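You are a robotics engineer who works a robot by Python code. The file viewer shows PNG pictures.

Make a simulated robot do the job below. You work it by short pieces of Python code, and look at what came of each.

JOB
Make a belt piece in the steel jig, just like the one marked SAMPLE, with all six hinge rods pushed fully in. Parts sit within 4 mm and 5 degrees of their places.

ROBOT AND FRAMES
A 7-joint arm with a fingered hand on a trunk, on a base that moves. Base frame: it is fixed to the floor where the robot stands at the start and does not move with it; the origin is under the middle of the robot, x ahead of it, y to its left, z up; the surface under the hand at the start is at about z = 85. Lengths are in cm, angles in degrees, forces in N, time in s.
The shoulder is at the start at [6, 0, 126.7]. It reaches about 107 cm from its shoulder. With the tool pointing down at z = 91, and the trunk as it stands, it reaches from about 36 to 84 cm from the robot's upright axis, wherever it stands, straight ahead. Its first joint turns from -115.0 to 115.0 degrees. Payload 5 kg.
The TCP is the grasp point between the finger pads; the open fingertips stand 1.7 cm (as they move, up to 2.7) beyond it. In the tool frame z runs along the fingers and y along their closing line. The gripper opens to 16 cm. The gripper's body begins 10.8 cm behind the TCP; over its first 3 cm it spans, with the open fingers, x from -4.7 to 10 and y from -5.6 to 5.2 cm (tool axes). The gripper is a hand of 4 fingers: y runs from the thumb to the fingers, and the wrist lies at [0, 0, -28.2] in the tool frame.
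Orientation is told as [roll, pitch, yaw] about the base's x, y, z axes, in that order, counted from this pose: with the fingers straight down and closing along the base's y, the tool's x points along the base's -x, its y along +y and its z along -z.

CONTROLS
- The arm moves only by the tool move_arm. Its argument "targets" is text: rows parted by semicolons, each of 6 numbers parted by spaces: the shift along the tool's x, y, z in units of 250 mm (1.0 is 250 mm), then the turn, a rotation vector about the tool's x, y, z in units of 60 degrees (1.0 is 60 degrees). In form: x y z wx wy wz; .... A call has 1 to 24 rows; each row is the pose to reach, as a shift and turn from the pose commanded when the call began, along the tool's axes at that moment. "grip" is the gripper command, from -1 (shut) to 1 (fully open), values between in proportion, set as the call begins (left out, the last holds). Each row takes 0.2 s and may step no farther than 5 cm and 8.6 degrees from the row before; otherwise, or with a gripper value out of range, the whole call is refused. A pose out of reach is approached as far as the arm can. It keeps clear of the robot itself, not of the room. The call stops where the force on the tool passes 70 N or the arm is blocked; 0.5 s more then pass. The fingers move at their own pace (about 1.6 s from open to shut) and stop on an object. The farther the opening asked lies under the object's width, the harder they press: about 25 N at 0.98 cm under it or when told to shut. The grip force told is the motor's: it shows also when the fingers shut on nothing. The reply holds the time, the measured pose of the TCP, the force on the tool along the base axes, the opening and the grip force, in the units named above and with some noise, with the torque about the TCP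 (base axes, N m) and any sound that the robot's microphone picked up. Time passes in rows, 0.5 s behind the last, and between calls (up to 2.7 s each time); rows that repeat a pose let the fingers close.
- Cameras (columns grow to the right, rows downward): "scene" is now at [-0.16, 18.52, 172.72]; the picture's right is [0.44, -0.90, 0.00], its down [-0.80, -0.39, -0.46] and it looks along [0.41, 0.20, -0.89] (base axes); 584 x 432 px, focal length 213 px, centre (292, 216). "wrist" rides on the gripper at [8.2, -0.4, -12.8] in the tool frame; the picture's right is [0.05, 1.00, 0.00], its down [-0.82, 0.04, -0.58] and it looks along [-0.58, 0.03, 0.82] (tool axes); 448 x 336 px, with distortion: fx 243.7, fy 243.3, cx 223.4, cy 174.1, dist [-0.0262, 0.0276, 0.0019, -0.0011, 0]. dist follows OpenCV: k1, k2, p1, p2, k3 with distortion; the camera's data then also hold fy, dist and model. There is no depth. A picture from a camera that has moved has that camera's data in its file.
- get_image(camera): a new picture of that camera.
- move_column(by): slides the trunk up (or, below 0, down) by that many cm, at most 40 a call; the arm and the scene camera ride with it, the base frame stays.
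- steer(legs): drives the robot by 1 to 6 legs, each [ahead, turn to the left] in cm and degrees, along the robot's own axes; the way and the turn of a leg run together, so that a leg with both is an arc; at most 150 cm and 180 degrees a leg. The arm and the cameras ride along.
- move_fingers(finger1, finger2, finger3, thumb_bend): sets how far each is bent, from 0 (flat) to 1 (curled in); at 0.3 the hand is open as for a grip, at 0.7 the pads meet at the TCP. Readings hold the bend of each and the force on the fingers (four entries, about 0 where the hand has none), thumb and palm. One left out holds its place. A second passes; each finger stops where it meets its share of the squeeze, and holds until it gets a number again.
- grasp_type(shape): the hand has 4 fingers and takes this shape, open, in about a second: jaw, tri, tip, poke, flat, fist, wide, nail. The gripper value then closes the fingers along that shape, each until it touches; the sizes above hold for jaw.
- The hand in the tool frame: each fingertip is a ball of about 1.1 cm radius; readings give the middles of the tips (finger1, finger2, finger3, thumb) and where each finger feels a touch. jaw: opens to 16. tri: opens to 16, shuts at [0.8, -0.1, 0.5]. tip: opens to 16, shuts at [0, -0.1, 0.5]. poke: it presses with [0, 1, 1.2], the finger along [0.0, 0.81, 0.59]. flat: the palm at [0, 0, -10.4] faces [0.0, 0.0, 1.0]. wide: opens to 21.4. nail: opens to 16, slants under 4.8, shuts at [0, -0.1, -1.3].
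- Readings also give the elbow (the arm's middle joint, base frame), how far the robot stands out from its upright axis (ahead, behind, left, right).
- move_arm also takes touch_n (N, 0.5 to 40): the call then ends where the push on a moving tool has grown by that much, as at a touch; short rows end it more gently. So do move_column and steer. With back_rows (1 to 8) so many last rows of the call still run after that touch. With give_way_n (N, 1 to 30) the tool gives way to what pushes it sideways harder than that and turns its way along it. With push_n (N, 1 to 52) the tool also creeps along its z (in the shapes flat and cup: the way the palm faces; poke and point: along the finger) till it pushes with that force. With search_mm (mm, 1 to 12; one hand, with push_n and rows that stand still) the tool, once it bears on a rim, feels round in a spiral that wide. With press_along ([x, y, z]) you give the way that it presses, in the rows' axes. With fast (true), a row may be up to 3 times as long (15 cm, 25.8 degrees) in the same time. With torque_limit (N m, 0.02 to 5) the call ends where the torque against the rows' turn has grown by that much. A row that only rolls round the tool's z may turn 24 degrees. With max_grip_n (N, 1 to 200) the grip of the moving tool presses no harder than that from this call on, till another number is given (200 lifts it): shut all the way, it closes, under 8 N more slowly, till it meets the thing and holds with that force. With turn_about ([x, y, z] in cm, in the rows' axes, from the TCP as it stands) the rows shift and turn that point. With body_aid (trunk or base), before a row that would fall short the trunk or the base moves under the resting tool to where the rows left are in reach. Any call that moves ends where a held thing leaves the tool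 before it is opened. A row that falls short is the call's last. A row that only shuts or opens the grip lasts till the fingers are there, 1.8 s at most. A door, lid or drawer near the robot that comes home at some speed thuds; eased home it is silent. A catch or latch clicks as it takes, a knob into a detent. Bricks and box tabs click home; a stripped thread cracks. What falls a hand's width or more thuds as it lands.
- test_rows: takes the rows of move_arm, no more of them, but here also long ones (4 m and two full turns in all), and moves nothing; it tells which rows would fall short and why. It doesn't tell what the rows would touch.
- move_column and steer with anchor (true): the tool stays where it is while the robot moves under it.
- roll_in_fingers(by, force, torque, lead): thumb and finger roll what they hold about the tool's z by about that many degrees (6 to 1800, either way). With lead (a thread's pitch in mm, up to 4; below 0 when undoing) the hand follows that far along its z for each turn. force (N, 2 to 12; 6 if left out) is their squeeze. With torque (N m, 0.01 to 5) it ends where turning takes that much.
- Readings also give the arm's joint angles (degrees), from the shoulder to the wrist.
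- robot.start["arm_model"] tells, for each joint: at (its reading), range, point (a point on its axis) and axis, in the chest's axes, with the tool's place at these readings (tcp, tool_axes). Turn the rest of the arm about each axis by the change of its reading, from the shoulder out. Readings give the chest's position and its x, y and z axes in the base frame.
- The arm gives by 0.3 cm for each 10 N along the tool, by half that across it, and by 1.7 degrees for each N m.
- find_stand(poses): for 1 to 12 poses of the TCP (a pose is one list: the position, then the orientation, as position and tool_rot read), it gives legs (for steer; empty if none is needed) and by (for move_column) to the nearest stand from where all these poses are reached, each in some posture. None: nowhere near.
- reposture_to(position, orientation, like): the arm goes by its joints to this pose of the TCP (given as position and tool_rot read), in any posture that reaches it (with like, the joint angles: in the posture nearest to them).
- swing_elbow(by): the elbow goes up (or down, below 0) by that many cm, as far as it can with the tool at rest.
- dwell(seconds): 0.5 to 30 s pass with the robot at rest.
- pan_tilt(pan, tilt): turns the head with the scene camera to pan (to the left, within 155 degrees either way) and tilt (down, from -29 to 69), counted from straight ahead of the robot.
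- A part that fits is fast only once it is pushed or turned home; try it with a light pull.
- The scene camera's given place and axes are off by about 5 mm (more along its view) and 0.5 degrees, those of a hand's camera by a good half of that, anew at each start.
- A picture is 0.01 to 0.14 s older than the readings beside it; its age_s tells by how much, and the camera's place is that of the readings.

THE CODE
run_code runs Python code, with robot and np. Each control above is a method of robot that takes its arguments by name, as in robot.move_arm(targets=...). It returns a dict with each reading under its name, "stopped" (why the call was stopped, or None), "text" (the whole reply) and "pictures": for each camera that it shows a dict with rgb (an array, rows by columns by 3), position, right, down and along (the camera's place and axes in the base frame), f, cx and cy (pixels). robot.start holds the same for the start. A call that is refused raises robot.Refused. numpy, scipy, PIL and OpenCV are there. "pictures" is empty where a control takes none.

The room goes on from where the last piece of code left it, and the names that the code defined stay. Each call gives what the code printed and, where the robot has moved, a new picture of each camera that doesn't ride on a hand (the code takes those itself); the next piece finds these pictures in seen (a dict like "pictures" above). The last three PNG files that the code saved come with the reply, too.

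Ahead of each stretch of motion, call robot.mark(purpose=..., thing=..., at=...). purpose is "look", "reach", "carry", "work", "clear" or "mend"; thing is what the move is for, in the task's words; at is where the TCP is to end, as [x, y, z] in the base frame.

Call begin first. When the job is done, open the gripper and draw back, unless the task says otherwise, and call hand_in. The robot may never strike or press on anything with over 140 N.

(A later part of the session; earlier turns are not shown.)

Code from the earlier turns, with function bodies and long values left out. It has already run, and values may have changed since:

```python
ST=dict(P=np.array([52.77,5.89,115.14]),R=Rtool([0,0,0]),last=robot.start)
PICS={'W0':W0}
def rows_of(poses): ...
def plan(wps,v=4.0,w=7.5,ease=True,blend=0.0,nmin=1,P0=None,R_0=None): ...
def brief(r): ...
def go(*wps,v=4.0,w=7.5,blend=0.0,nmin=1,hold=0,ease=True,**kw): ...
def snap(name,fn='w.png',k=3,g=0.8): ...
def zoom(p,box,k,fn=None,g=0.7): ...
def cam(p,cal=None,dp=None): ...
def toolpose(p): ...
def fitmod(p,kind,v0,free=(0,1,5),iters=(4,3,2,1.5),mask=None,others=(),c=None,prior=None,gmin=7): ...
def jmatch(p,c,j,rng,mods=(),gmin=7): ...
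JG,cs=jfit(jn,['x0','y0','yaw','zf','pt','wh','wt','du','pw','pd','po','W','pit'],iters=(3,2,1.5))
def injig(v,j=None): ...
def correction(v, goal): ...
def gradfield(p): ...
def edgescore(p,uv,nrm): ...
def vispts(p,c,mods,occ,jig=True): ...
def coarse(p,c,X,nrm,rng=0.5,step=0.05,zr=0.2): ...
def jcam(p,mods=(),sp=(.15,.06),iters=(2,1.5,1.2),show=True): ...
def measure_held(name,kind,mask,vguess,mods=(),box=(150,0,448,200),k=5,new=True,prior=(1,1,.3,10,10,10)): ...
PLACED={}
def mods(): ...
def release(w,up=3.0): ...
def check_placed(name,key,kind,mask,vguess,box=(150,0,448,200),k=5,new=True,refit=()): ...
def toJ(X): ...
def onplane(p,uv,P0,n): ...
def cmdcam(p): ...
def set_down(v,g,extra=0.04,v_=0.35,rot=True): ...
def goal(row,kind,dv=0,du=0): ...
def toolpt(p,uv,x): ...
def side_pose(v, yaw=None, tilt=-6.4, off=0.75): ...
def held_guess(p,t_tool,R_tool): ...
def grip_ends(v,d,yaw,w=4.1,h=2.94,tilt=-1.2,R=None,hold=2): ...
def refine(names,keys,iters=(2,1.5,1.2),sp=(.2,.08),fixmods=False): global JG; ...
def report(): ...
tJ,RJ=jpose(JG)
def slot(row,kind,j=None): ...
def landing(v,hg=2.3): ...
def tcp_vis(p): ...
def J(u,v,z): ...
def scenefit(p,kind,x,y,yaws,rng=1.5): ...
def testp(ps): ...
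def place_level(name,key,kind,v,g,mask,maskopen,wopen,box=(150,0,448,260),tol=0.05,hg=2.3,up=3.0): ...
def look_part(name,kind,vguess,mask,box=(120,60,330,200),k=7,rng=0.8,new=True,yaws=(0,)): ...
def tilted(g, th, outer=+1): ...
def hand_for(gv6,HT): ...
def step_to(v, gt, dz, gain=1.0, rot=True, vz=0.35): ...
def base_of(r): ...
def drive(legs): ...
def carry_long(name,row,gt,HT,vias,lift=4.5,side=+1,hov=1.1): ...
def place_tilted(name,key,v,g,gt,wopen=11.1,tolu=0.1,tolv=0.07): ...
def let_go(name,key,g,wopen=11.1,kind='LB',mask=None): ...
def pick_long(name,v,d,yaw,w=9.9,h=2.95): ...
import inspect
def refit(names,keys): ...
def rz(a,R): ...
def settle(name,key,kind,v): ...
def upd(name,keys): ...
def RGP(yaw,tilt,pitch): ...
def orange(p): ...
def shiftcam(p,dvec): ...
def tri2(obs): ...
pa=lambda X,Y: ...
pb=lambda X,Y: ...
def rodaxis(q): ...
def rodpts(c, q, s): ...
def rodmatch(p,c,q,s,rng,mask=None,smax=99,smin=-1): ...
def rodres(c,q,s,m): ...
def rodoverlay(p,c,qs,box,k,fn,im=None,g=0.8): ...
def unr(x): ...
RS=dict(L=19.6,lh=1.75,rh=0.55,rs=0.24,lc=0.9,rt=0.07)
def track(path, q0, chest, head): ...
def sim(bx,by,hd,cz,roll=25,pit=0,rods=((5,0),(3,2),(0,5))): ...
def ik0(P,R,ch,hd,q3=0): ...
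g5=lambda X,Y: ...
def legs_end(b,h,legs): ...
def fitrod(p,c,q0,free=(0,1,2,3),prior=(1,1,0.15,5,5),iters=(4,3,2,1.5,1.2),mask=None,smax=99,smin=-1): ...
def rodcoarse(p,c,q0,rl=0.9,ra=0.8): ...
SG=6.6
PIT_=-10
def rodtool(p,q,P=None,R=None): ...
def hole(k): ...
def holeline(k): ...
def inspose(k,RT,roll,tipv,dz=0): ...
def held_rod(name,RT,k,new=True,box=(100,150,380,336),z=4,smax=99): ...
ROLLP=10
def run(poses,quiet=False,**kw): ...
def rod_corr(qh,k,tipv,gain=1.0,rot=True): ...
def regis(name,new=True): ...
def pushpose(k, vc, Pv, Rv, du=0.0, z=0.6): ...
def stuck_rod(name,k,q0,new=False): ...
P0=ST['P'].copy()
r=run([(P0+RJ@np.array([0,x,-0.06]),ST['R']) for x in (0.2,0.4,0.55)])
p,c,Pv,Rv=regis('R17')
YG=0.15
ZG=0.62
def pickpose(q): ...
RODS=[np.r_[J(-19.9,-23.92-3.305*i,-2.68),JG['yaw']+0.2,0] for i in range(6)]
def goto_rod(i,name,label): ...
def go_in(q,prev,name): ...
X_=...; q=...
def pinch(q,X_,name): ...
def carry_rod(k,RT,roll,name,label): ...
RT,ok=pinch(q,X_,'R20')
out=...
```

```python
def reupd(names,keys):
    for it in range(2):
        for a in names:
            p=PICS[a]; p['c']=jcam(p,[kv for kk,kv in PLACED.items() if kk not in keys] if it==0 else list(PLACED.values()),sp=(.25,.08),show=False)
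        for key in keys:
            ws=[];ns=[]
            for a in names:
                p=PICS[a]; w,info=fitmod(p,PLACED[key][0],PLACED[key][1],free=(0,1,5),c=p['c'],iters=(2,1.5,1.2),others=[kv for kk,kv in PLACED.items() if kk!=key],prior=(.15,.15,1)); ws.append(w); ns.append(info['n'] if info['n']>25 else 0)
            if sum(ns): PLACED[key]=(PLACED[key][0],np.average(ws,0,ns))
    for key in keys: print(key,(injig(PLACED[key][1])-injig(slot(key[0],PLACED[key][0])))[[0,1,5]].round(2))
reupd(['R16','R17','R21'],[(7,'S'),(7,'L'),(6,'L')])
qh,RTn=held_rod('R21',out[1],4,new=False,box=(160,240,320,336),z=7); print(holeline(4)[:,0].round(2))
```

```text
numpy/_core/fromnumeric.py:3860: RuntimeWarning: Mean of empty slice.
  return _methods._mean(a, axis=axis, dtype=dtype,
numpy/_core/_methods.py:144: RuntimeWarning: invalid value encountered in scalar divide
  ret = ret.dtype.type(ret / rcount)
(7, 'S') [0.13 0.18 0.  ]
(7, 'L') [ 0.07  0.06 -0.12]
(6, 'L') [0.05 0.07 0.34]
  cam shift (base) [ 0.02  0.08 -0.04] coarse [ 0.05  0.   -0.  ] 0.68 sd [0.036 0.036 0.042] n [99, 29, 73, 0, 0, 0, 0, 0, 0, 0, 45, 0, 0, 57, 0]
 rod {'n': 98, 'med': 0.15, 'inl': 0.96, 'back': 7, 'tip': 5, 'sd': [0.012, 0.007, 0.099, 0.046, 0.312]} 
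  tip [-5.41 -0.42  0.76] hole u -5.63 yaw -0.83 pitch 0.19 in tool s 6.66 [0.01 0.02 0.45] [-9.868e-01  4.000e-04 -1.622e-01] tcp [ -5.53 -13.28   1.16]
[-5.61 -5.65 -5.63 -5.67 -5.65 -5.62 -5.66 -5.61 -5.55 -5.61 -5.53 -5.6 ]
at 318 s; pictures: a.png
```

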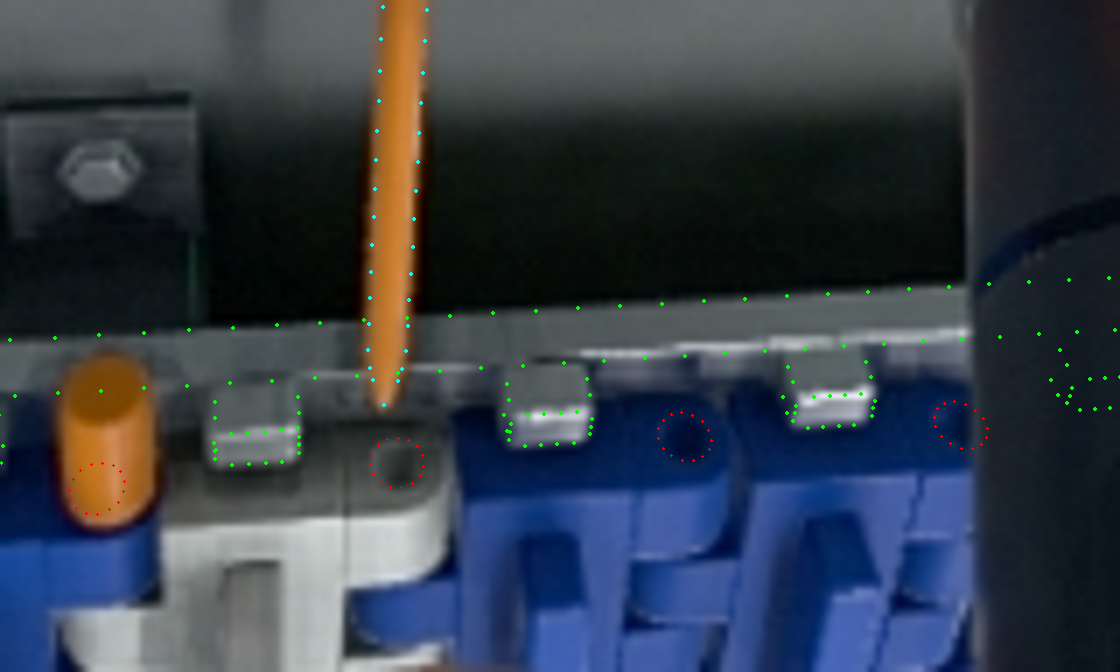

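```python
def feed_rod(k,qh,RTn,prev,name,label):
    rod_corr.name=prev; P1,R1=rod_corr(qh,k,0.5,gain=0.85)
    robot.mark(purpose='work',thing=label,at=(P1+RJ[:,1]*8).round(1).tolist())
    back=(P1-ST['P'])@RJ[:,1]
    r=run([(P1-RJ[:,1]*back*0.65,R1),(P1-RJ[:,1]*back*0.25,R1),(P1,R1)])
    qh,RTn=held_rod(name,RTn,k,box=(160,240,320,336),z=7)
    B,a=rodaxis(qh); tip=toJ(B+a*RS['L']); hu=holeline(k)[:3,0].mean(); e=np.array([tip[0]-hu,0,tip[2]-0.68])
    if abs(e[0])>0.17 or abs(e[2])>0.17: print('not lined up'); return False,qh,RTn
    Pv,Rv=PICS[name]['tcp']; pin=toJ(Pv+Rv@RTn[1]); e2=np.array([pin[0]-hu,0,pin[2]-0.68]); T=-4.5-toJ(Pv)[1]
    xs=np.r_[0.3,0.65,1.05,np.linspace(1.5,T,int(np.ceil((T-1.5)/0.5))+1)]; P0=ST['P'].copy()
    def off(x): w=min(1,max(0,(x-0.8)/3)); return -0.6*(e*(1-w)+e2*w)
    r=run([(P0+RJ@(off(x)+[0,x,0]),ST['R']) for x in xs],touch_n=4)
    return not r['stopped'],qh,RTn
def after_feed(RTn,name):
    p,c,Pv,Rv=regis(name); a=Rv@RTn[2]; q0=np.r_[Pv+Rv@RTn[1]-a*RTn[0],np.degrees(np.arctan2(a[1],a[0])),0]
    qi,info=fitrod(p,c,q0,free=range(5),prior=(1,1,0.1,5,0.5),smax=10.5); s_,X_,_=rodtool(p,qi,Pv,Rv)
    print('tcp',toJ(Pv).round(2),'head back',toJ(qi[:3]).round(2),'yaw %.2f'%(qi[3]-JG['yaw']-90),info,'s %.2f'%s_,X_.round(2))
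    rodoverlay(p,c,[qi],(60,30,400,336),3,'b.png',g=0.7); return qi,Pv,Rv,(abs(s_-RTn[0])<0.15 and info['inl']>0.8)
ok,qh,RTn=feed_rod(4,qh,RTn,'R21','R22','second hinge rod into the hinge between rows 5 and 6')
if ok: qi,Pv,Rv,ok=after_feed(RTn,'R23')
```

```text
t=319.0 pos [44.24, 13.92, 91.37] rot [5.2, 9.1, 102.6] F [-0.9, -0.1, 1.3] w 5.48 gf 4.2 ff [0.0, 4.8, 0.0, 0.0, 4.9, 0.1] q [-0.2, 56.4, 20.2, 104.6, -57.2, 42.2, -144.7] chest [-8.32, -0.43, 134.73] 
  > touch: [-, [-0.02, 0.27, 0.5], -, [-0.02, -0.24, 0.63]]
  > joints allow a turn about the tool's z of: [360.0, -30.0]
  cam shift (base) [-0.03  0.1  -0.15] coarse [ 0.   0.  -0.1] 0.69 sd [0.035 0.032 0.037] n [83, 36, 84, 2, 0, 0, 0, 0, 0, 0, 62, 0, 0, 73, 0]
 rod {'n': 98, 'med': 0.14, 'inl': 0.96, 'back': 7, 'tip': 5, 'sd': [0.012, 0.007, 0.1, 0.046, 0.313]} 
  tip [-5.67  0.57  0.75] hole u -5.63 yaw 0.12 pitch 0.20 in tool s 6.66 [0.01 0.02 0.42] [-9.870e-01  4.000e-04 -1.609e-01] tcp [ -5.59 -12.29   1.12]
t=322.7 pos [42.72, 21.67, 91.31] rot [5.2, 9.2, 102.6] F [-1.1, -0.3, 0.0] w 5.48 gf 5.1 ff [0.0, 4.9, 0.1, 0.1, 4.8, 0.1] q [-7.5, 58.2, 22.0, 100.9, -56.2, 45.9, -140.3] chest [-8.41, -0.36, 134.56] 
  > touch: [-, [-0.04, 0.3, 0.52], -, [-0.01, -0.13, 0.62]]
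  > joints allow a turn about the tool's z of: [360.0, -40.0]
  cam shift (base) [ 0.05  0.14 -0.23] coarse [ 0.    0.15 -0.2 ] 0.67 sd [0.02  0.018 0.024] n [48, 36, 110, 0, 0, 0, 2, 35, 86, 5, 96, 0, 0, 194, 0]
tcp [-5.62 -4.44  1.06] head back [ -5.66 -11.18   0.62] yaw 0.19 {'n': 57, 'med': 0.14, 'inl': 0.93, 'back': 7, 'tip': 0, 'sd': [0.01, 0.008, 0.071, 0.088, 0.488]} s 6.66 [0.01 0.02 0.46]
at 323 s; pictures: scene, a.png, b.png
```

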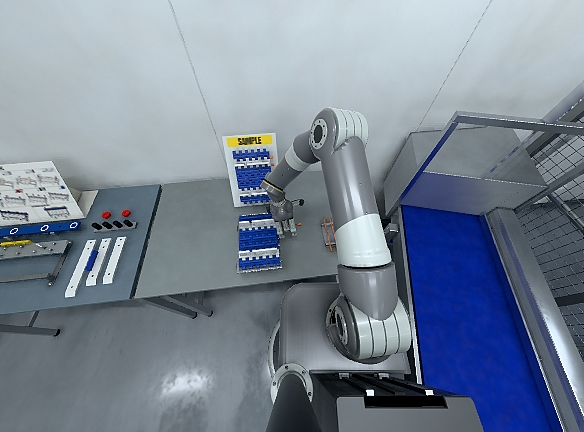

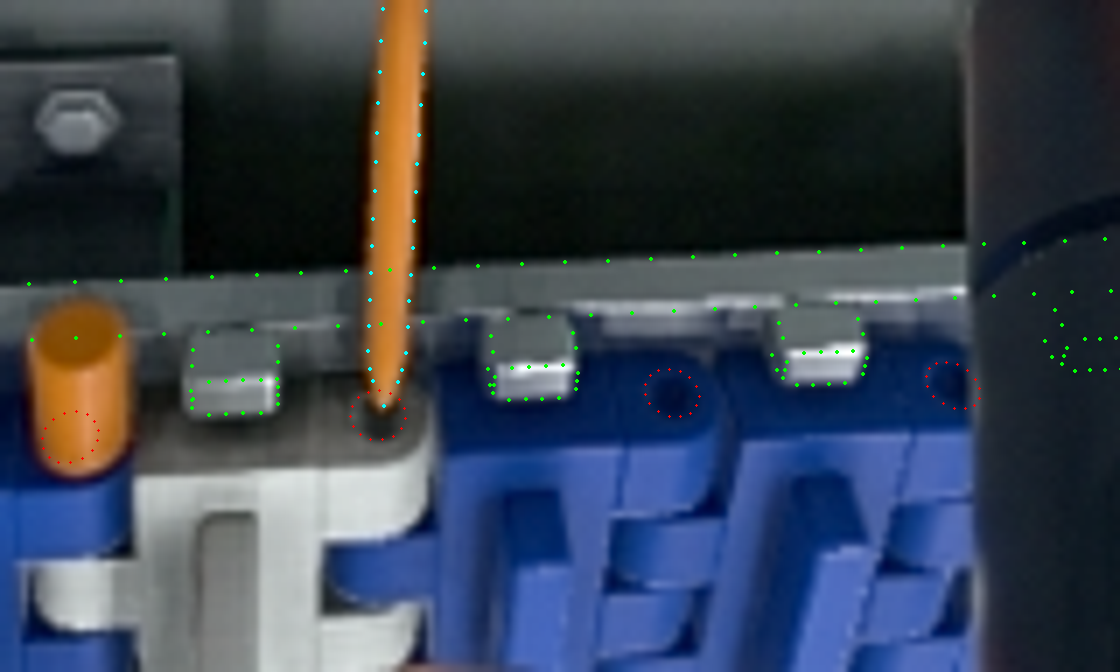

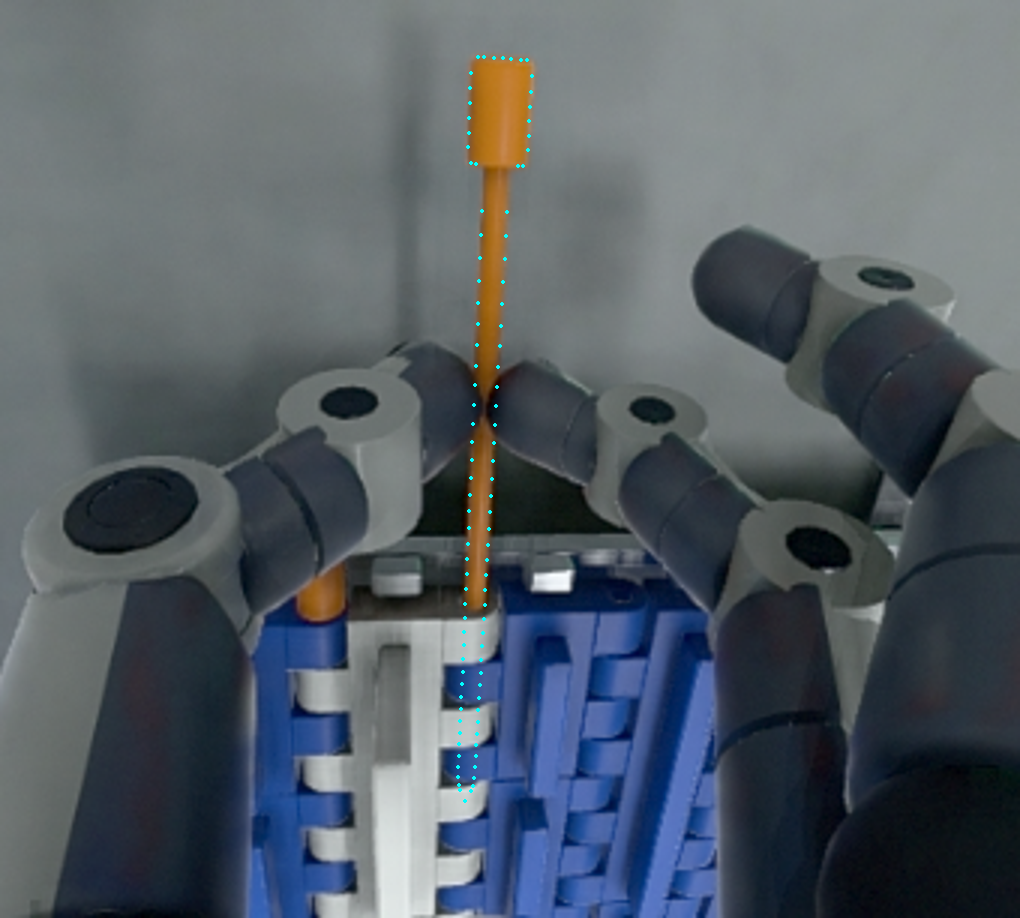

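```python
def push_rod(k,qi,Pv,Rv,names,label):
    vb=toJ(qi[:3])[1]; Ps=pushpose(k,vb-1.75,Pv,Rv,du=-0.1); P0=ST['P'].copy()
    ps=[(P0+[0,0,0.5],ST['R'])]+plan([(P0+RJ@np.array([0,-0.6,2.5]),None),(Ps+RJ@np.array([-0.6,1.5,2.9]),None),(Ps+RJ@np.array([0,-0.4,1.6]),None),(Ps,None)],v=2.4,blend=0.35,P0=P0+[0,0,0.5],R_0=ST['R'])
    tx=robot.test_rows(targets=rows_of(ps+[(Ps+RJ[:,1]*11.8,ST['R'])]))['text']; print(tx.split('\n')[0])
    if not tx.startswith('every'): return False
    robot.mark(purpose='reach',thing='head of the '+label,at=Ps.round(1).tolist())
    r=robot.move_fingers(finger2=0.684,thumb_bend=0.681); ST['last']=r
    r=run(ps); print(r['fingertips']); snap(names[0],None)
    qs_,f3=stuck_rod(names[0],k,qi); hb=toJ(qs_[:3])
    if abs(f3[0]-hb[0])>0.35 or abs(f3[2]-hb[2])>0.35 or f3[1]>hb[1]-1.0: print('finger not behind the head'); return False
    T=-1.15-f3[1]; hu=holeline(k)[:3,0].mean(); eu=hu-f3[0]; ez=0.62-f3[2]; P0=ST['P'].copy()
    xs=np.r_[0.4,np.linspace(0.9,T-1.4,11),T-np.array([1.1,0.85,0.65,0.48,0.32,0.16,0])]
    robot.mark(purpose='work',thing='push the '+label+' fully in',at=(P0+RJ[:,1]*(T-0.7)).round(1).tolist())
    r=run([(P0+RJ@np.array([0.7*eu*x/T,x,0.7*ez*x/T]),ST['R']) for x in xs],touch_n=8)
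    p,c,Pv,Rv=regis(names[1]); f3=toJ(Pv+Rv@np.array(r['fingertips'][2])); print('finger3',f3.round(2),'force',r['finger forces'][2]); zoom(p,(170,190,320,320),7,'b.png',g=0.7)
    return f3[1]>-2.15 and r['finger forces'][2]>2
if ok: ok=push_rod(4,qi,Pv,Rv,('R24','R25'),'second hinge rod'); print(ok)
```

```text
every row is in reach
t=326.4 pos [50.15, 11.39, 91.47] rot [5.3, 9.1, 102.7] F [-0.3, 0.1, -0.1] w 5.94 gf 0.1 ff [0.0, 0.0, 0.1, 0.1, 0.1, 0.0] q [3.7, 59.8, 20.9, 95.1, -56.1, 48.1, -155.4] chest [-8.4, -0.41, 134.57] 
  > joints allow a turn about the tool's z of: [360.0, -20.0]
[[3.03, 5.11, 0.62], [0.04, 1.52, 0.6], [-3.04, 5.14, 0.61], [-0.04, -1.66, 0.44]]
  cam shift (base) [ 0.12  0.16 -0.16] coarse [ 0.15  0.05 -0.1 ] 0.68 sd [0.04  0.046 0.057] n [85, 38, 15, 0, 0, 0, 0, 0, 0, 0, 0, 0, 0, 39, 0]
head back [ -5.56 -11.34   0.43] yaw 0.30 pitch 1.00 n 48 finger3 [ -5.58 -13.03   0.74]
t=332.3 pos [47.53, 22.65, 91.27] rot [5.1, 9.1, 103.2] F [0.9, -7.8, 0.9] w 5.94 gf 3.7 ff [0.1, 0.0, 7.6, 0.0, 0.0, 0.1] q [-7.2, 62.1, 22.7, 90.6, -55.5, 52.5, -148.6] chest [-8.43, -0.51, 134.6] 
  > touch: [-, -, [-3.8, 5.42, 0.21], -]
  > joints allow a turn about the tool's z of: [360.0, -30.0]
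  cam shift (base) [ 0.02  0.17 -0.14] coarse [ 0.    0.15 -0.1 ] 0.65 sd [0.022 0.02  0.025] n [80, 133, 15, 0, 0, 0, 0, 85, 21, 0, 0, 1, 0, 157, 0]
finger3 [-5.78 -1.65  0.5 ] force 7.6
True
at 332 s; pictures: scene, a.png, b.png
```

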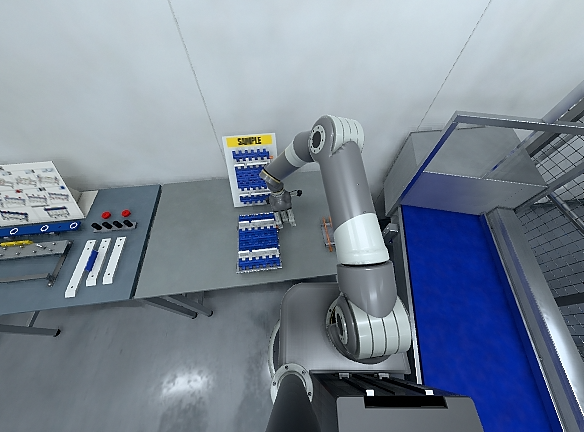

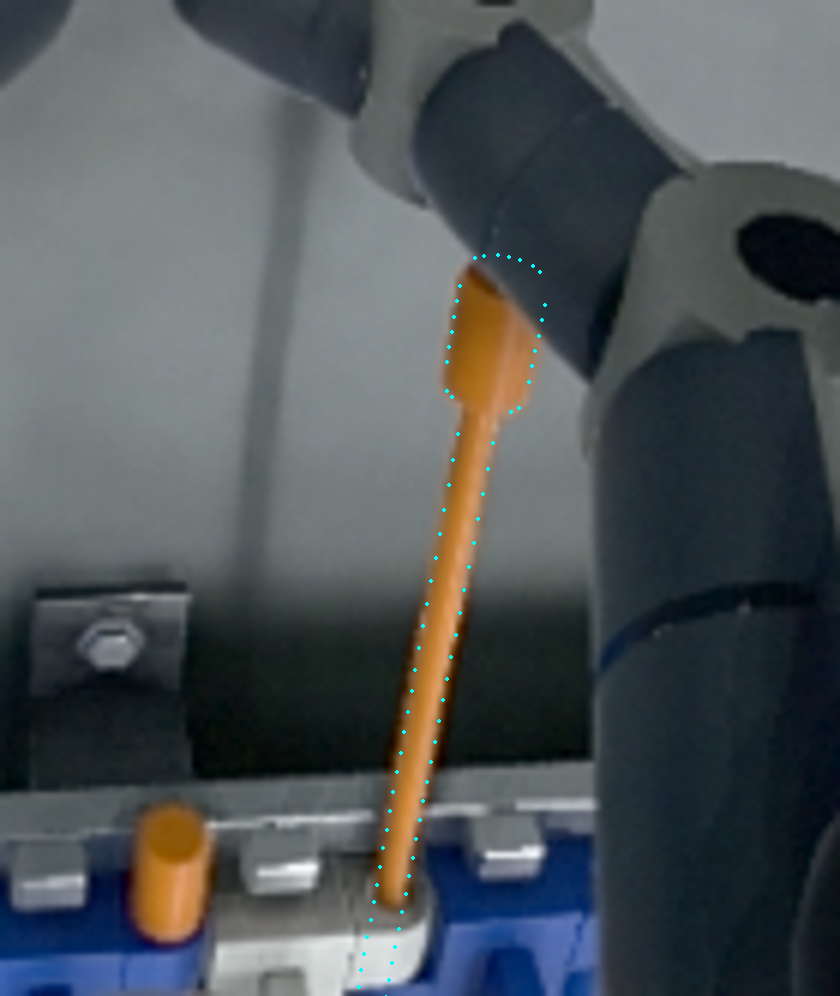

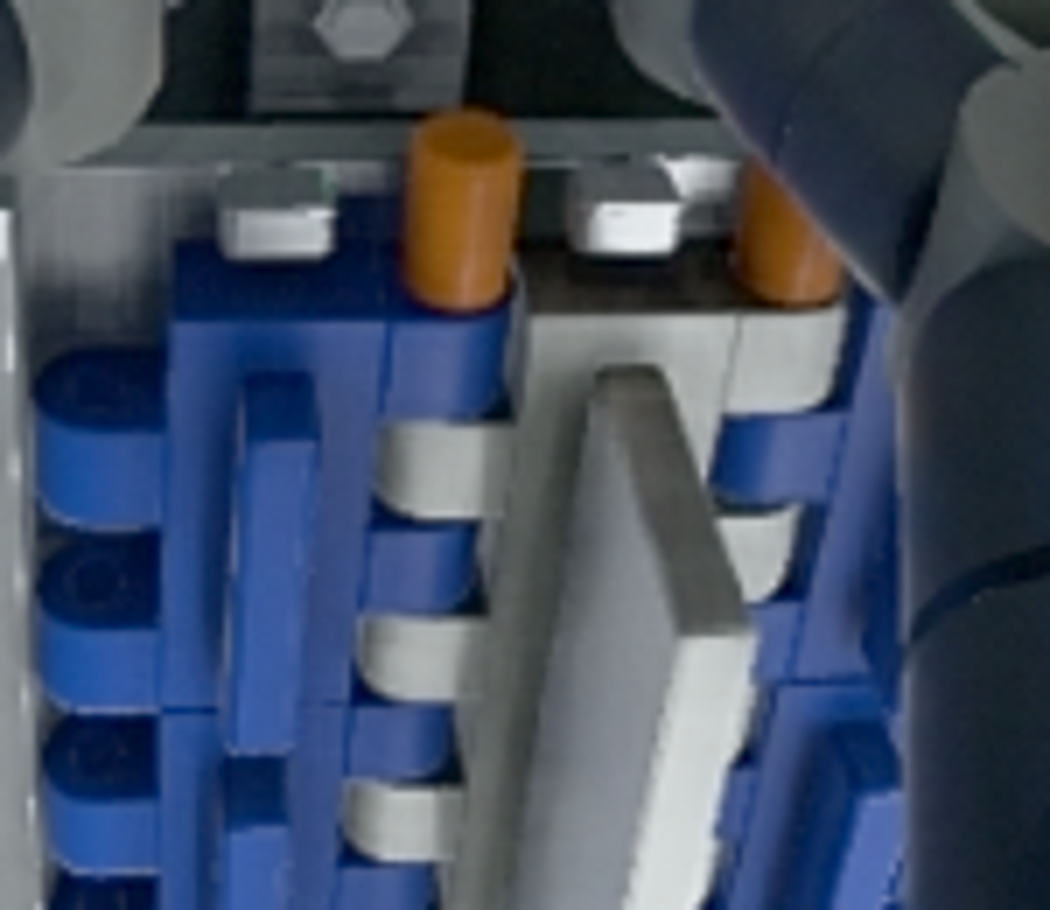

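```python
YG=0.04; ZG=0.64
import warnings; warnings.filterwarnings('ignore')
reupd(['R25'],[(7,'S'),(6,'L'),(7,'L')])
ok=False; q=goto_rod(3,'R26','third hinge rod')
if q is not None and abs(toJ(q[:3])[1]-toJ(RODS[3][:3])[1])<0.5:
    q,X_=go_in(q,'R26','R27')
    if abs(X_[1]-YG)<0.2 and 0.45<X_[2]<0.69 and max(ST['last']['finger forces'])<2.5: RT,ok=pinch(q,X_+[0,0.04,0],'R28')
print(ok)
```

```text
(7, 'S') [ 0.09  0.18 -1.58]
(6, 'L') [ 0.09  0.17 -0.49]
(7, 'L') [ 0.13  0.07 -0.04]
15 every row is in reach
lowest fingertip middle -0.26
t=335.8 pos [41.58, -9.23, 90.5] rot [10.3, 9.9, 13.6] F [-1.1, 0.7, 0.1] w 5.93 gf 0.0 ff [0.0, 0.1, 0.1, 0.0, 0.0, 0.1] q [31.9, 56.9, 15.4, 104.2, -26.5, 40.5, -116.2] chest [-8.37, -0.38, 134.62] 
  > joints allow a turn about the tool's z of: [360.0, -70.0]
[-19.93 -33.74  -2.72] [11.87  0.  ] {'n': 100, 'med': 0.14, 'inl': 1.0, 'back': 7, 'tip': 5, 'sd': [0.009, 0.011, 0.045, 0.037]} (np.float64(6.991247131483867), array([-0.48300265, -0.03973888,  3.24388217]), array([-0.98486087,  0.00196896, -0.17333549]))
t=337.3 pos [41.25, -9.15, 87.86] rot [10.3, 9.9, 13.7] F [-0.2, 0.6, 0.3] w 5.93 gf 0.0 ff [0.1, 0.0, 0.0, 0.0, 0.0, 0.0] q [31.3, 60.0, 14.6, 103.1, -26.7, 38.0, -114.9] chest [-8.38, -0.38, 134.61] 
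  > joints allow a turn about the tool's z of: [360.0, -80.0]
[[3.03, 5.11, 0.62], [0.04, 1.52, 0.6], [-2.96, 5.18, 0.67], [-0.04, -1.66, 0.44]]
[-19.99 -33.92  -2.81] [11.96  0.  ] {'n': 100, 'med': 0.15, 'inl': 0.96, 'back': 7, 'tip': 5, 'sd': [0.008, 0.01, 0.039, 0.034]} s 6.72 [-0.03  0.13  0.66] [-0.985  0.001 -0.174]
t=338.3 pos [41.23, -9.14, 87.87] rot [10.3, 9.9, 13.7] F [-0.1, 0.4, 0.4] w 5.38 gf 4.7 ff [0.0, 5.5, 0.0, 0.0, 4.7, 0.0] q [31.3, 60.0, 14.6, 103.2, -26.6, 38.0, -114.9] chest [-8.38, -0.38, 134.61] 
  > mean force: [-0.15, 0.75, 0.01]
  > touch: [-, [-0.01, 0.47, 0.63], -, [0.02, -0.1, 0.64]]
[[3.03, 5.11, 0.62], [0.02, 1.16, 0.5], [-2.96, 5.18, 0.67], [-0.01, -1.15, 0.31]]
s 6.68 [-0.02  0.13  0.6 ] [-0.985  0.001 -0.174]
True
at 338 s; pictures: scene, a.png, b.png
```

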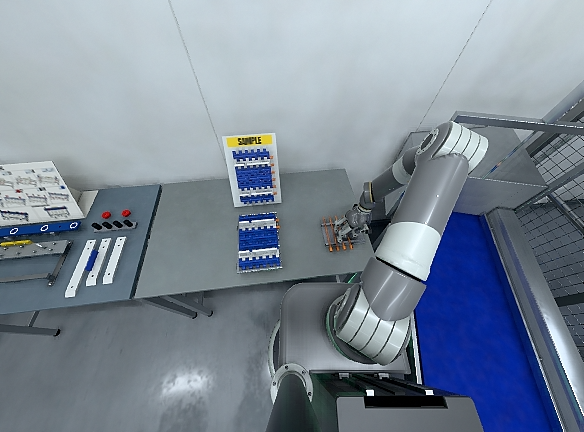

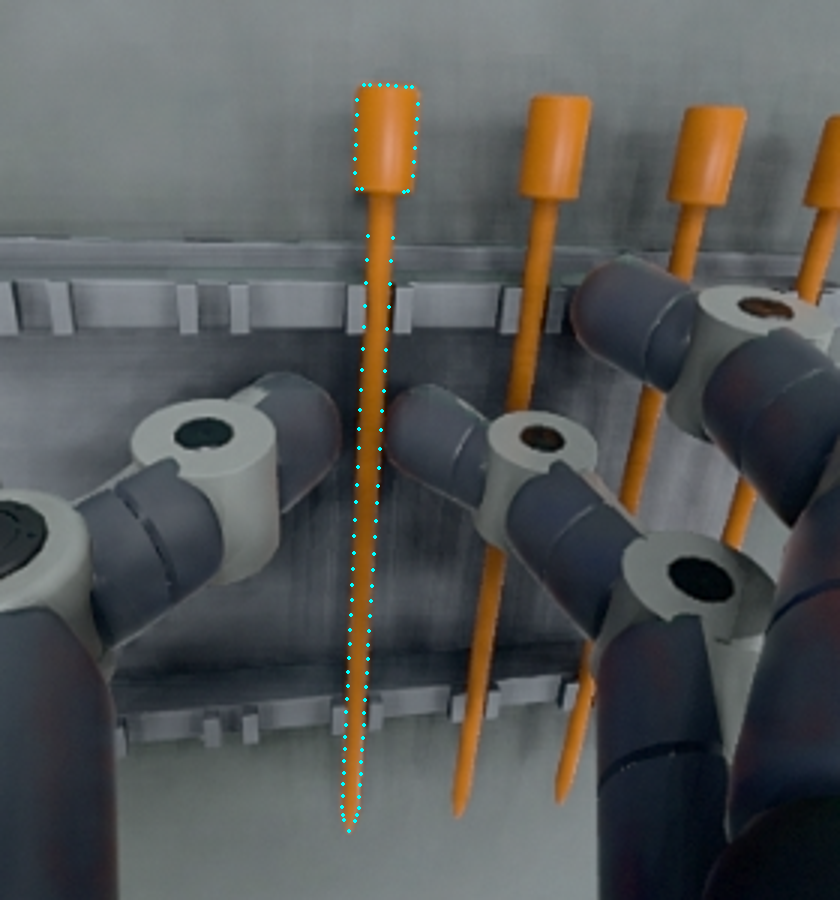

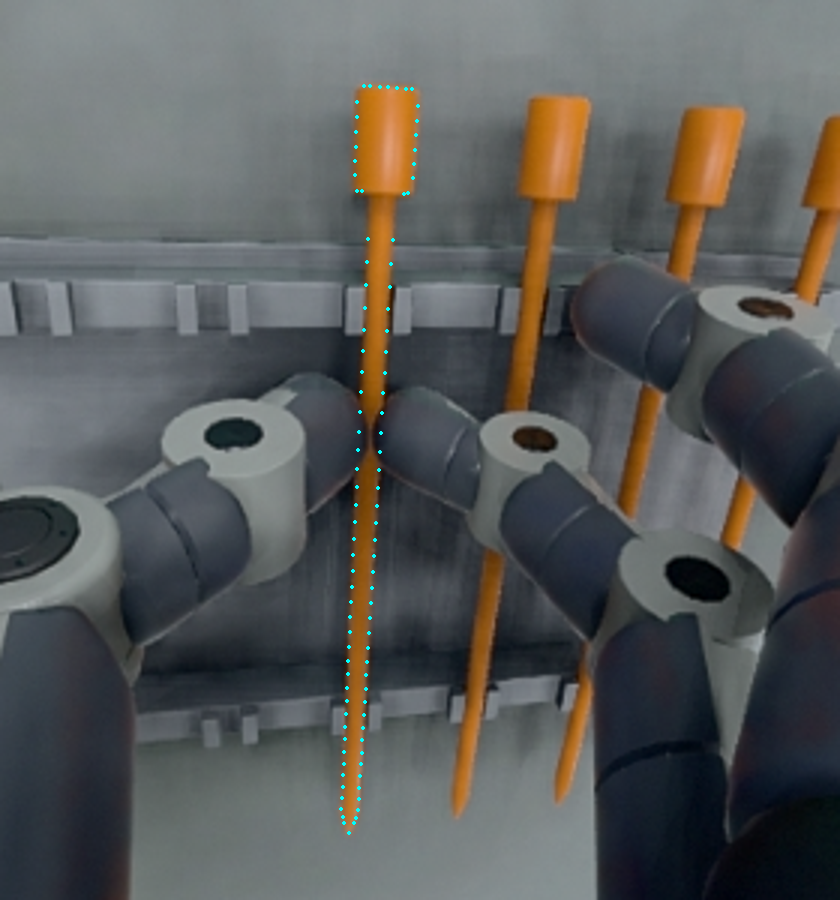

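```python
def carry_rod(k,RT,roll,name,label):
    a_=np.array([-0.987,0.005,-0.16]); RT=(RT[0],np.array([0,RT[1][1]+0.02,RT[1][2]-0.06]),a_/np.linalg.norm(a_))
    Pi,Ri=inspose(k,RT,roll,-0.3); Pi=Pi+RJ@np.array([0.0,0,0.09]); P0=ST['P'].copy()
    ps=[(P0+[0,0,z],ST['R']) for z in (0.1,0.35,0.75,1.4)]
    ps+=plan([(P0+[0,0,4.0],ST['R']),(Pi+RJ@np.array([-0.3,-4.5,1.6]),rz(-10,Ri)),(Pi+RJ@np.array([0,-1.5,0.2]),Ri),(Pi,Ri)],v=2.7,w=6.8,blend=0.7,P0=ps[-1][0],R_0=ST['R'])
    tx=robot.test_rows(targets=rows_of(ps[:23]+[(Pi+RJ[:,1]*9,Ri)]))['text']; print(len(ps),tx.split('\n')[0])
    vmax=max(toJ(P+R@(RT[1]+RT[2]*(RS['L']-RT[0])))[1] for P,R in ps); print('tip comes no nearer than v',round(vmax,2))
    if not tx.startswith('every') or vmax>0: return None
    robot.mark(purpose='carry',thing=label,at=Pi.round(1).tolist())
    r=run(ps)
    if r['stopped']: return None
    return held_rod(name,RT,k,box=(160,240,320,336),z=7)
out=carry_rod(3,RT,7,'R29','third hinge rod to the hinge between rows 4 and 5')
if out is not None:
    reupd(['R29'],[(5,'S'),(4,'L')]); qh,RTn=held_rod('R29',out[1],3,new=False,box=(160,240,320,336),z=7); print(holeline(3)[:,0].round(2))
```

```text
20 every row is in reach
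tip comes no nearer than v -0.3
t=342.7 pos [40.77, 12.48, 91.42] rot [7.1, 9.4, 102.5] F [-0.1, -0.2, 0.0] w 5.37 gf 5.1 ff [0.0, 5.4, 0.0, 0.0, 5.2, 0.0] q [0.3, 54.7, 19.7, 109.8, -57.2, 40.6, -142.5] chest [-8.38, -0.38, 134.63] 
  > touch: [-, [0.06, 0.39, 0.66], -, [0.03, -0.14, 0.58]]
  > joints allow a turn about the tool's z of: [360.0, -30.0]
  cam shift (base) [ 0.06  0.16 -0.1 ] coarse [ 0.05  0.15 -0.1 ] 0.67 sd [0.036 0.034 0.04 ] n [84, 0, 51, 56, 0, 0, 0, 0, 0, 0, 81, 0, 0, 31, 1]
 rod {'n': 97, 'med': 0.14, 'inl': 0.97, 'back': 7, 'tip': 5, 'sd': [0.015, 0.007, 0.092, 0.054, 0.291]} 
  tip [-9.53 -0.18  0.81] hole u -9.43 yaw 0.08 pitch 0.27 in tool s 6.68 [0.   0.15 0.49] [-0.9859  0.0106 -0.167 ] tcp [ -9.3  -13.02   1.21]
(5, 'S') [0.05 0.09 1.03]
(4, 'L') [ 0.1   0.03 -0.21]
  cam shift (base) [ 0.06  0.16 -0.08] coarse [ 0.05  0.15 -0.1 ] 0.68 sd [0.036 0.034 0.038] n [85, 0, 65, 58, 0, 0, 0, 0, 0, 0, 82, 0, 0, 35, 1]
 rod {'n': 97, 'med': 0.15, 'inl': 0.97, 'back': 7, 'tip': 5, 'sd': [0.015, 0.007, 0.092, 0.053, 0.291]} 
  tip [-9.52 -0.19  0.82] hole u -9.43 yaw 0.10 pitch 0.24 in tool s 6.68 [0.   0.15 0.49] [-0.9859  0.0106 -0.1667] tcp [ -9.29 -13.02   1.22]
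[-9.4  -9.43 -9.45 -9.42 -9.39 -9.41 -9.39 -9.4  -9.38 -9.46 -9.38 -9.43]
at 343 s; pictures: scene, a.png
```

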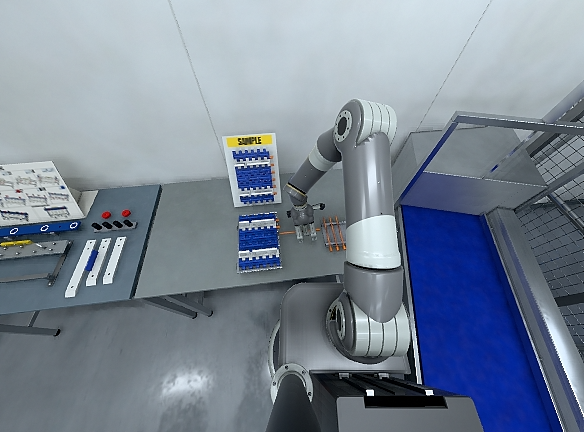

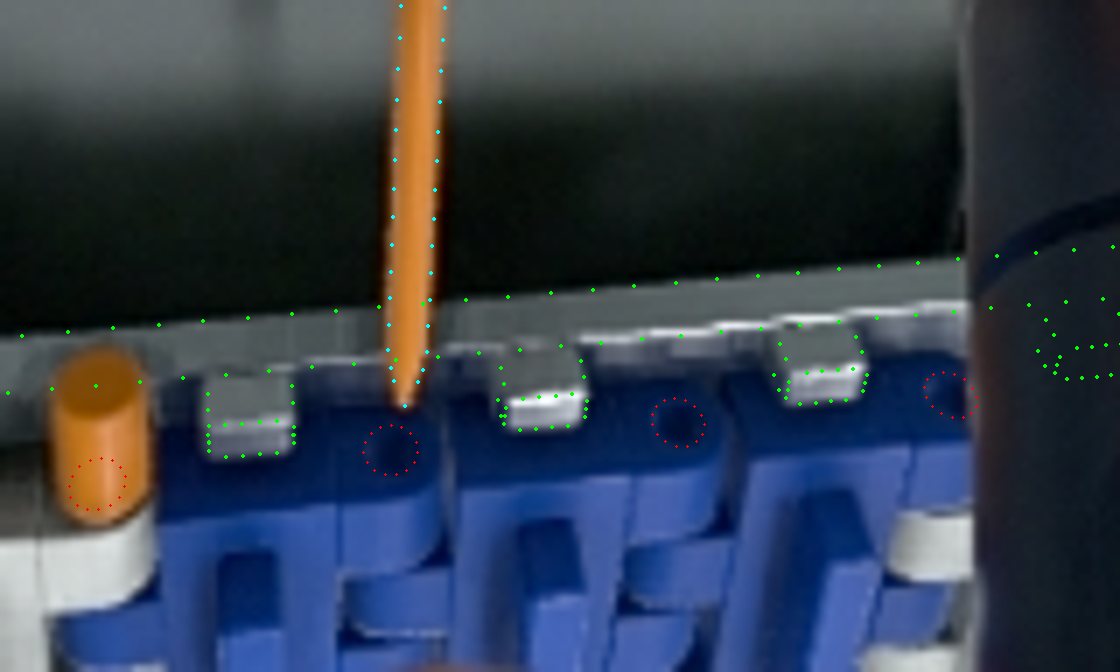

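```python
ok,qh,RTn=feed_rod(3,qh,RTn,'R29','R30','third hinge rod into the hinge between rows 4 and 5')
if ok: qi,Pv,Rv,ok=after_feed(RTn,'R31')
if ok: ok=push_rod(3,qi,Pv,Rv,('R32','R33'),'third hinge rod')
print(ok)
```

```text
t=343.6 pos [40.71, 13.12, 91.22] rot [7.2, 9.3, 102.3] F [0.7, -0.2, -1.2] w 5.37 gf 4.9 ff [0.0, 5.3, 0.0, 0.0, 5.1, 0.0] q [-0.2, 55.0, 19.9, 109.4, -57.1, 40.8, -142.2] chest [-8.38, -0.35, 134.63] 
  > touch: [-, [0.02, 0.46, 0.63], -, [0.0, -0.16, 0.58]]
  > joints allow a turn about the tool's z of: [360.0, -30.0]
  cam shift (base) [ 0.01  0.22 -0.1 ] coarse [ 0.   0.2 -0.1] 0.68 sd [0.035 0.033 0.038] n [88, 0, 70, 58, 0, 0, 0, 0, 0, 0, 89, 0, 0, 35, 0]
 rod {'n': 97, 'med': 0.14, 'inl': 0.96, 'back': 7, 'tip': 5, 'sd': [0.015, 0.007, 0.093, 0.053, 0.293]} 
  tip [-9.41  0.39  0.68] hole u -9.43 yaw -0.01 pitch 0.22 in tool s 6.68 [0.   0.15 0.49] [-0.9862  0.0105 -0.1653] tcp [ -9.21 -12.45   1.09]
t=347.5 pos [39.13, 21.02, 91.19] rot [7.1, 9.3, 102.5] F [0.8, -0.1, -0.6] w 5.37 gf 4.7 ff [0.1, 5.2, 0.0, 0.0, 5.2, 0.0] q [-7.7, 56.8, 22.1, 105.7, -55.8, 44.5, -137.5] chest [-8.38, -0.37, 134.63] 
  > touch: [-, [0.01, 0.31, 0.52], -, [0.05, -0.09, 0.53]]
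  > joints allow a turn about the tool's z of: [360.0, -40.0]
  cam shift (base) [ 0.08  0.12 -0.06] coarse [ 0.1   0.05 -0.  ] 0.64 sd [0.022 0.017 0.019] n [73, 0, 118, 39, 0, 0, 59, 0, 69, 3, 197, 0, 0, 65, 1]
tcp [-9.29 -4.52  1.08] head back [ -9.53 -11.28   0.61] yaw -0.21 {'n': 56, 'med': 0.16, 'inl': 0.95, 'back': 7, 'tip': 0, 'sd': [0.012, 0.008, 0.068, 0.104, 0.488]} s 6.69 [0.   0.15 0.5 ]
every row is in reach
t=351.2 pos [46.2, 10.67, 91.35] rot [7.1, 9.4, 102.3] F [-0.1, 0.6, -0.1] w 5.94 gf 0.1 ff [0.0, 0.1, 0.0, 0.0, 0.0, 0.0] q [3.8, 58.0, 20.5, 101.0, -56.3, 46.1, -152.1] chest [-8.38, -0.37, 134.63] 
  > joints allow a turn about the tool's z of: [360.0, -20.0]
[[3.03, 5.11, 0.62], [-0.05, 1.39, 0.56], [-2.96, 5.18, 0.67], [-0.03, -1.61, 0.37]]
  cam shift (base) [-0.01  0.12 -0.16] coarse [ 0.   0.  -0.1] 0.67 sd [0.04  0.048 0.063] n [87, 12, 30, 0, 0, 0, 0, 0, 0, 0, 13, 0, 0, 25, 0]
head back [ -9.37 -11.42   0.52] yaw 0.32 pitch 0.64 n 50 finger3 [ -9.57 -13.01   0.65]
t=357.1 pos [44.16, 21.98, 91.26] rot [7.2, 9.4, 102.8] F [0.5, -6.6, 0.7] w 5.94 gf 3.9 ff [0.0, 0.0, 7.1, 0.0, 0.1, 0.1] q [-7.0, 60.5, 22.9, 95.8, -55.2, 51.1, -145.8] chest [-8.36, -0.48, 134.59] 
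  > touch: [-, -, [-3.83, 5.45, 0.23], -]
  > joints allow a turn about the tool's z of: [360.0, -30.0]
  cam shift (base) [ 0.06  0.21 -0.12] coarse [ 0.05  0.15 -0.1 ] 0.66 sd [0.019 0.018 0.024] n [57, 96, 92, 0, 0, 0, 0, 54, 80, 2, 43, 0, 0, 190, 0]
finger3 [-9.42 -1.7   0.54] force 7.1
True
at 357 s; pictures: scene, a.png, b.png
```

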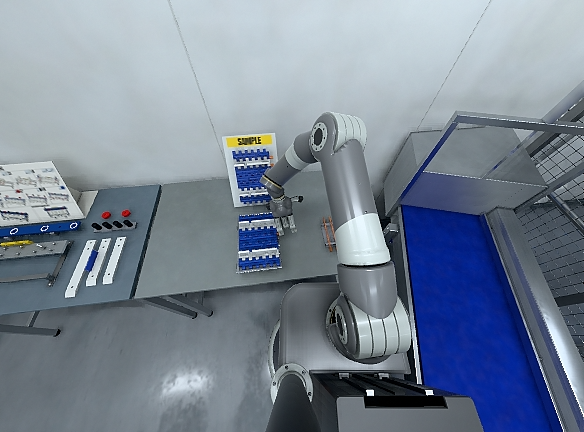

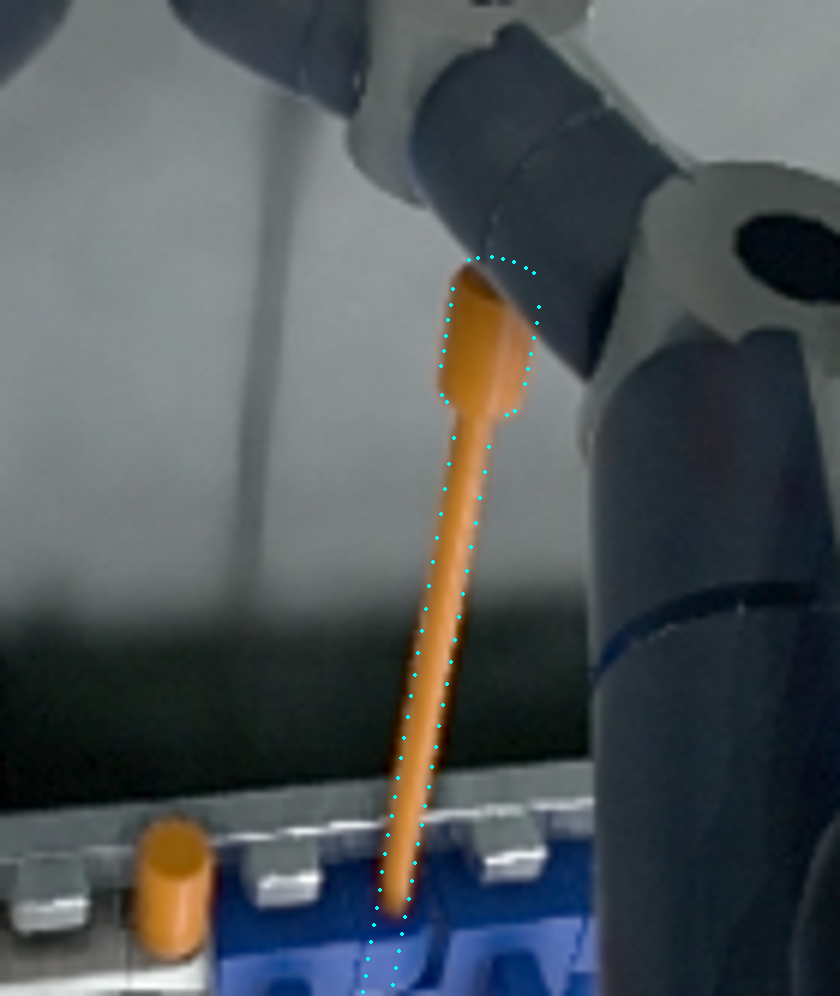

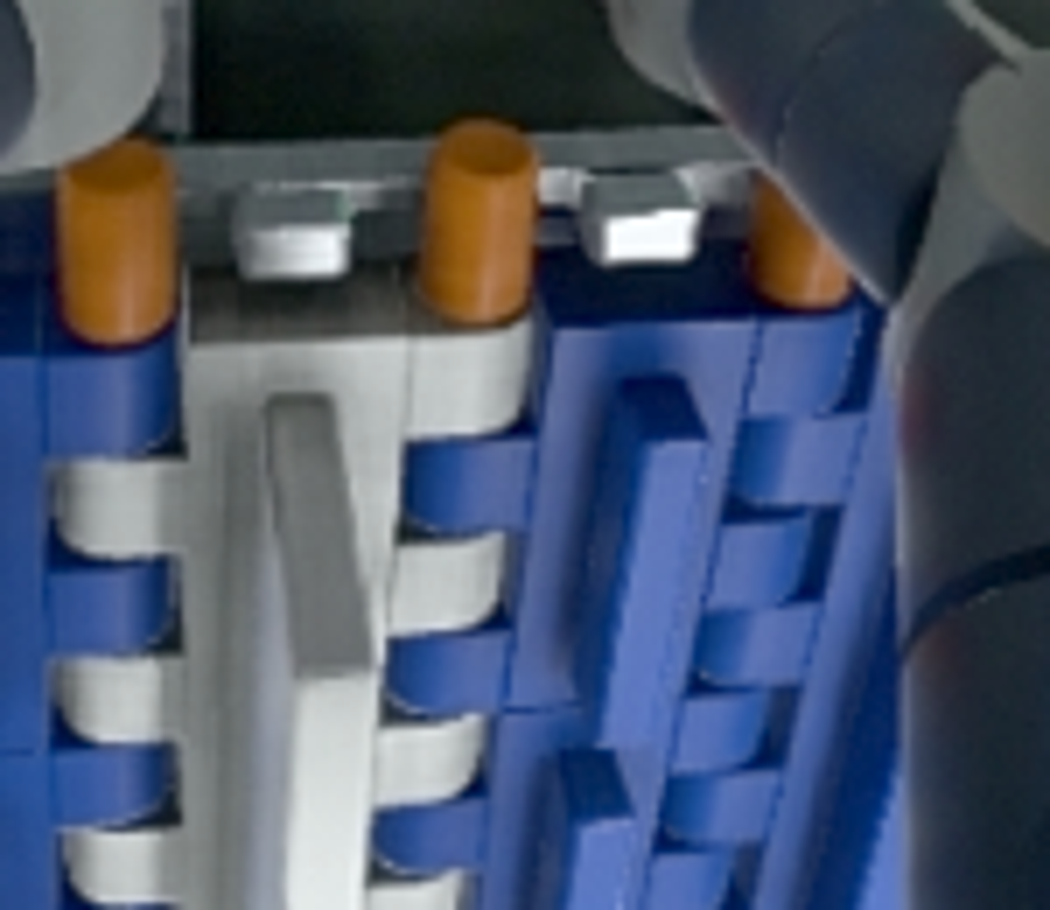

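```python
YG=-0.03; ZG=0.62
exec(inspect.getsource(push_rod).replace('finger2=0.684,thumb_bend=0.681','finger2=0.681,thumb_bend=0.679'))
reupd(['R33'],[(7,'S'),(6,'L'),(5,'S'),(5,'L')])
ok=False; out=None; q=goto_rod(2,'R34','fourth hinge rod')
if q is not None and abs(toJ(q[:3])[1]-toJ(RODS[2][:3])[1])<0.5:
    q,X_=go_in(q,'R34','R35')
    if abs(X_[1]-YG)<0.2 and 0.45<X_[2]<0.69 and max(ST['last']['finger forces'])<2.5: RT,ok=pinch(q,X_+[0,0.05,0],'R36')
if ok: out=carry_rod(2,RT,9,'R37','fourth hinge rod to the hinge between rows 3 and 4')
if out is not None:
    reupd(['R37'],[(4,'L'),(3,'S')]); qh,RTn=held_rod('R37',out[1],2,new=False,box=(160,240,320,336),z=7); print(holeline(2)[:,0].round(2))
```

```text
(7, 'S') [ 0.08  0.16 -1.48]
(6, 'L') [ 0.08  0.14 -0.6 ]
(5, 'S') [-0.02  0.16 -0.25]
(5, 'L') [0.14 0.03 0.1 ]
15 every row is in reach
lowest fingertip middle -0.27
t=360.5 pos [41.0, -5.88, 90.43] rot [10.0, 9.9, 13.7] F [-0.1, -0.4, 0.9] w 5.94 gf 0.0 ff [0.0, 0.0, 0.0, 0.0, 0.0, 0.0] q [28.9, 56.2, 15.8, 106.7, -26.0, 38.1, -111.9] chest [-8.46, -0.38, 134.57] 
  > joints allow a turn about the tool's z of: [360.0, -80.0]
[-19.94 -30.54  -2.77] [11.8  0. ] {'n': 100, 'med': 0.13, 'inl': 1.0, 'back': 7, 'tip': 5, 'sd': [0.009, 0.01, 0.045, 0.037]} (np.float64(7.042439954251072), array([-0.47010149, -0.1164158 ,  3.1805638 ]), array([-0.9849541 , -0.00167199, -0.17280806]))
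t=361.8 pos [40.49, -5.63, 87.78] rot [10.1, 10.0, 13.8] F [-1.0, 0.3, -0.1] w 5.94 gf 0.1 ff [0.0, 0.0, 0.0, 0.0, 0.1, 0.0] q [28.1, 59.3, 14.9, 106.0, -26.1, 35.2, -110.5] chest [-8.45, -0.38, 134.57] 
  > joints allow a turn about the tool's z of: [360.0, -80.0]
[[3.03, 5.11, 0.62], [-0.05, 1.39, 0.56], [-2.96, 5.18, 0.67], [-0.03, -1.61, 0.37]]
[-19.93 -30.41  -2.72] [11.89  0.  ] {'n': 100, 'med': 0.15, 'inl': 0.99, 'back': 7, 'tip': 5, 'sd': [0.008, 0.009, 0.036, 0.034]} s 6.61 [-0.01 -0.05  0.55] [-0.985 -0.004 -0.174]
t=362.9 pos [40.5, -5.65, 87.8] rot [10.1, 10.0, 13.8] F [0.1, 0.5, -0.4] w 5.53 gf 5.7 ff [0.0, 5.6, 0.1, 0.1, 5.8, 0.0] q [28.1, 59.2, 14.9, 106.1, -26.1, 35.2, -110.5] chest [-8.45, -0.39, 134.57] 
  > mean force: [0.11, 0.17, 0.13]
  > touch: [-, [-0.03, 0.26, 0.56], -, [-0.03, -0.21, 0.51]]
[[3.03, 5.11, 0.62], [-0.02, 1.11, 0.34], [-2.96, 5.18, 0.67], [0.04, -1.27, 0.33]]
s 6.61 [-0.01 -0.04  0.58] [-0.985 -0.002 -0.173]
20 every row is in reach
tip comes no nearer than v -0.3
t=367.4 pos [36.83, 11.47, 91.39] rot [9.3, 9.3, 102.7] F [0.1, 0.4, -0.6] w 5.47 gf 5.8 ff [0.1, 5.8, 0.1, 0.1, 5.8, 0.0] q [0.8, 53.4, 19.9, 115.0, -57.9, 39.0, -140.0] chest [-8.47, -0.37, 134.56] 
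  > touch: [-, [-0.01, 0.19, 0.55], -, [-0.11, -0.17, 0.62]]
  > joints allow a turn about the tool's z of: [360.0, -40.0]
  cam shift (base) [ 0.11  0.05 -0.08] coarse [ 0.1   0.05 -0.1 ] 0.66 sd [0.035 0.033 0.034] n [95, 0, 22, 69, 1, 0, 0, 0, 0, 0, 52, 0, 0, 0, 52]
 rod {'n': 96, 'med': 0.16, 'inl': 0.98, 'back': 7, 'tip': 5, 'sd': [0.02, 0.008, 0.103, 0.067, 0.321]} 
  tip [-13.27  -0.45   0.79] hole u -13.22 yaw -0.40 pitch 0.13 in tool s 6.61 [0.   0.02 0.5 ] [-0.9864  0.0027 -0.1645] tcp [-13.26 -13.36   1.24]
(4, 'L') [0.06 0.11 0.01]
(3, 'S') [0.   0.04 0.64]
  cam shift (base) [ 0.1   0.03 -0.05] coarse [ 0.1   0.05 -0.1 ] 0.66 sd [0.035 0.033 0.033] n [97, 0, 24, 73, 1, 0, 0, 0, 0, 0, 55, 0, 0, 0, 51]
 rod {'n': 96, 'med': 0.15, 'inl': 0.98, 'back': 7, 'tip': 5, 'sd': [0.019, 0.007, 0.1, 0.065, 0.313]} 
  tip [-13.28  -0.47   0.82] hole u -13.25 yaw -0.40 pitch 0.13 in tool s 6.61 [0.   0.02 0.5 ] [-0.9863  0.0027 -0.1647] tcp [-13.27 -13.38   1.27]
[-13.23 -13.3  -13.23 -13.34 -13.23 -13.17 -13.23 -13.14 -13.24 -13.11
 -13.22 -13.08]
at 367 s; pictures: scene, b.png, a.png
```

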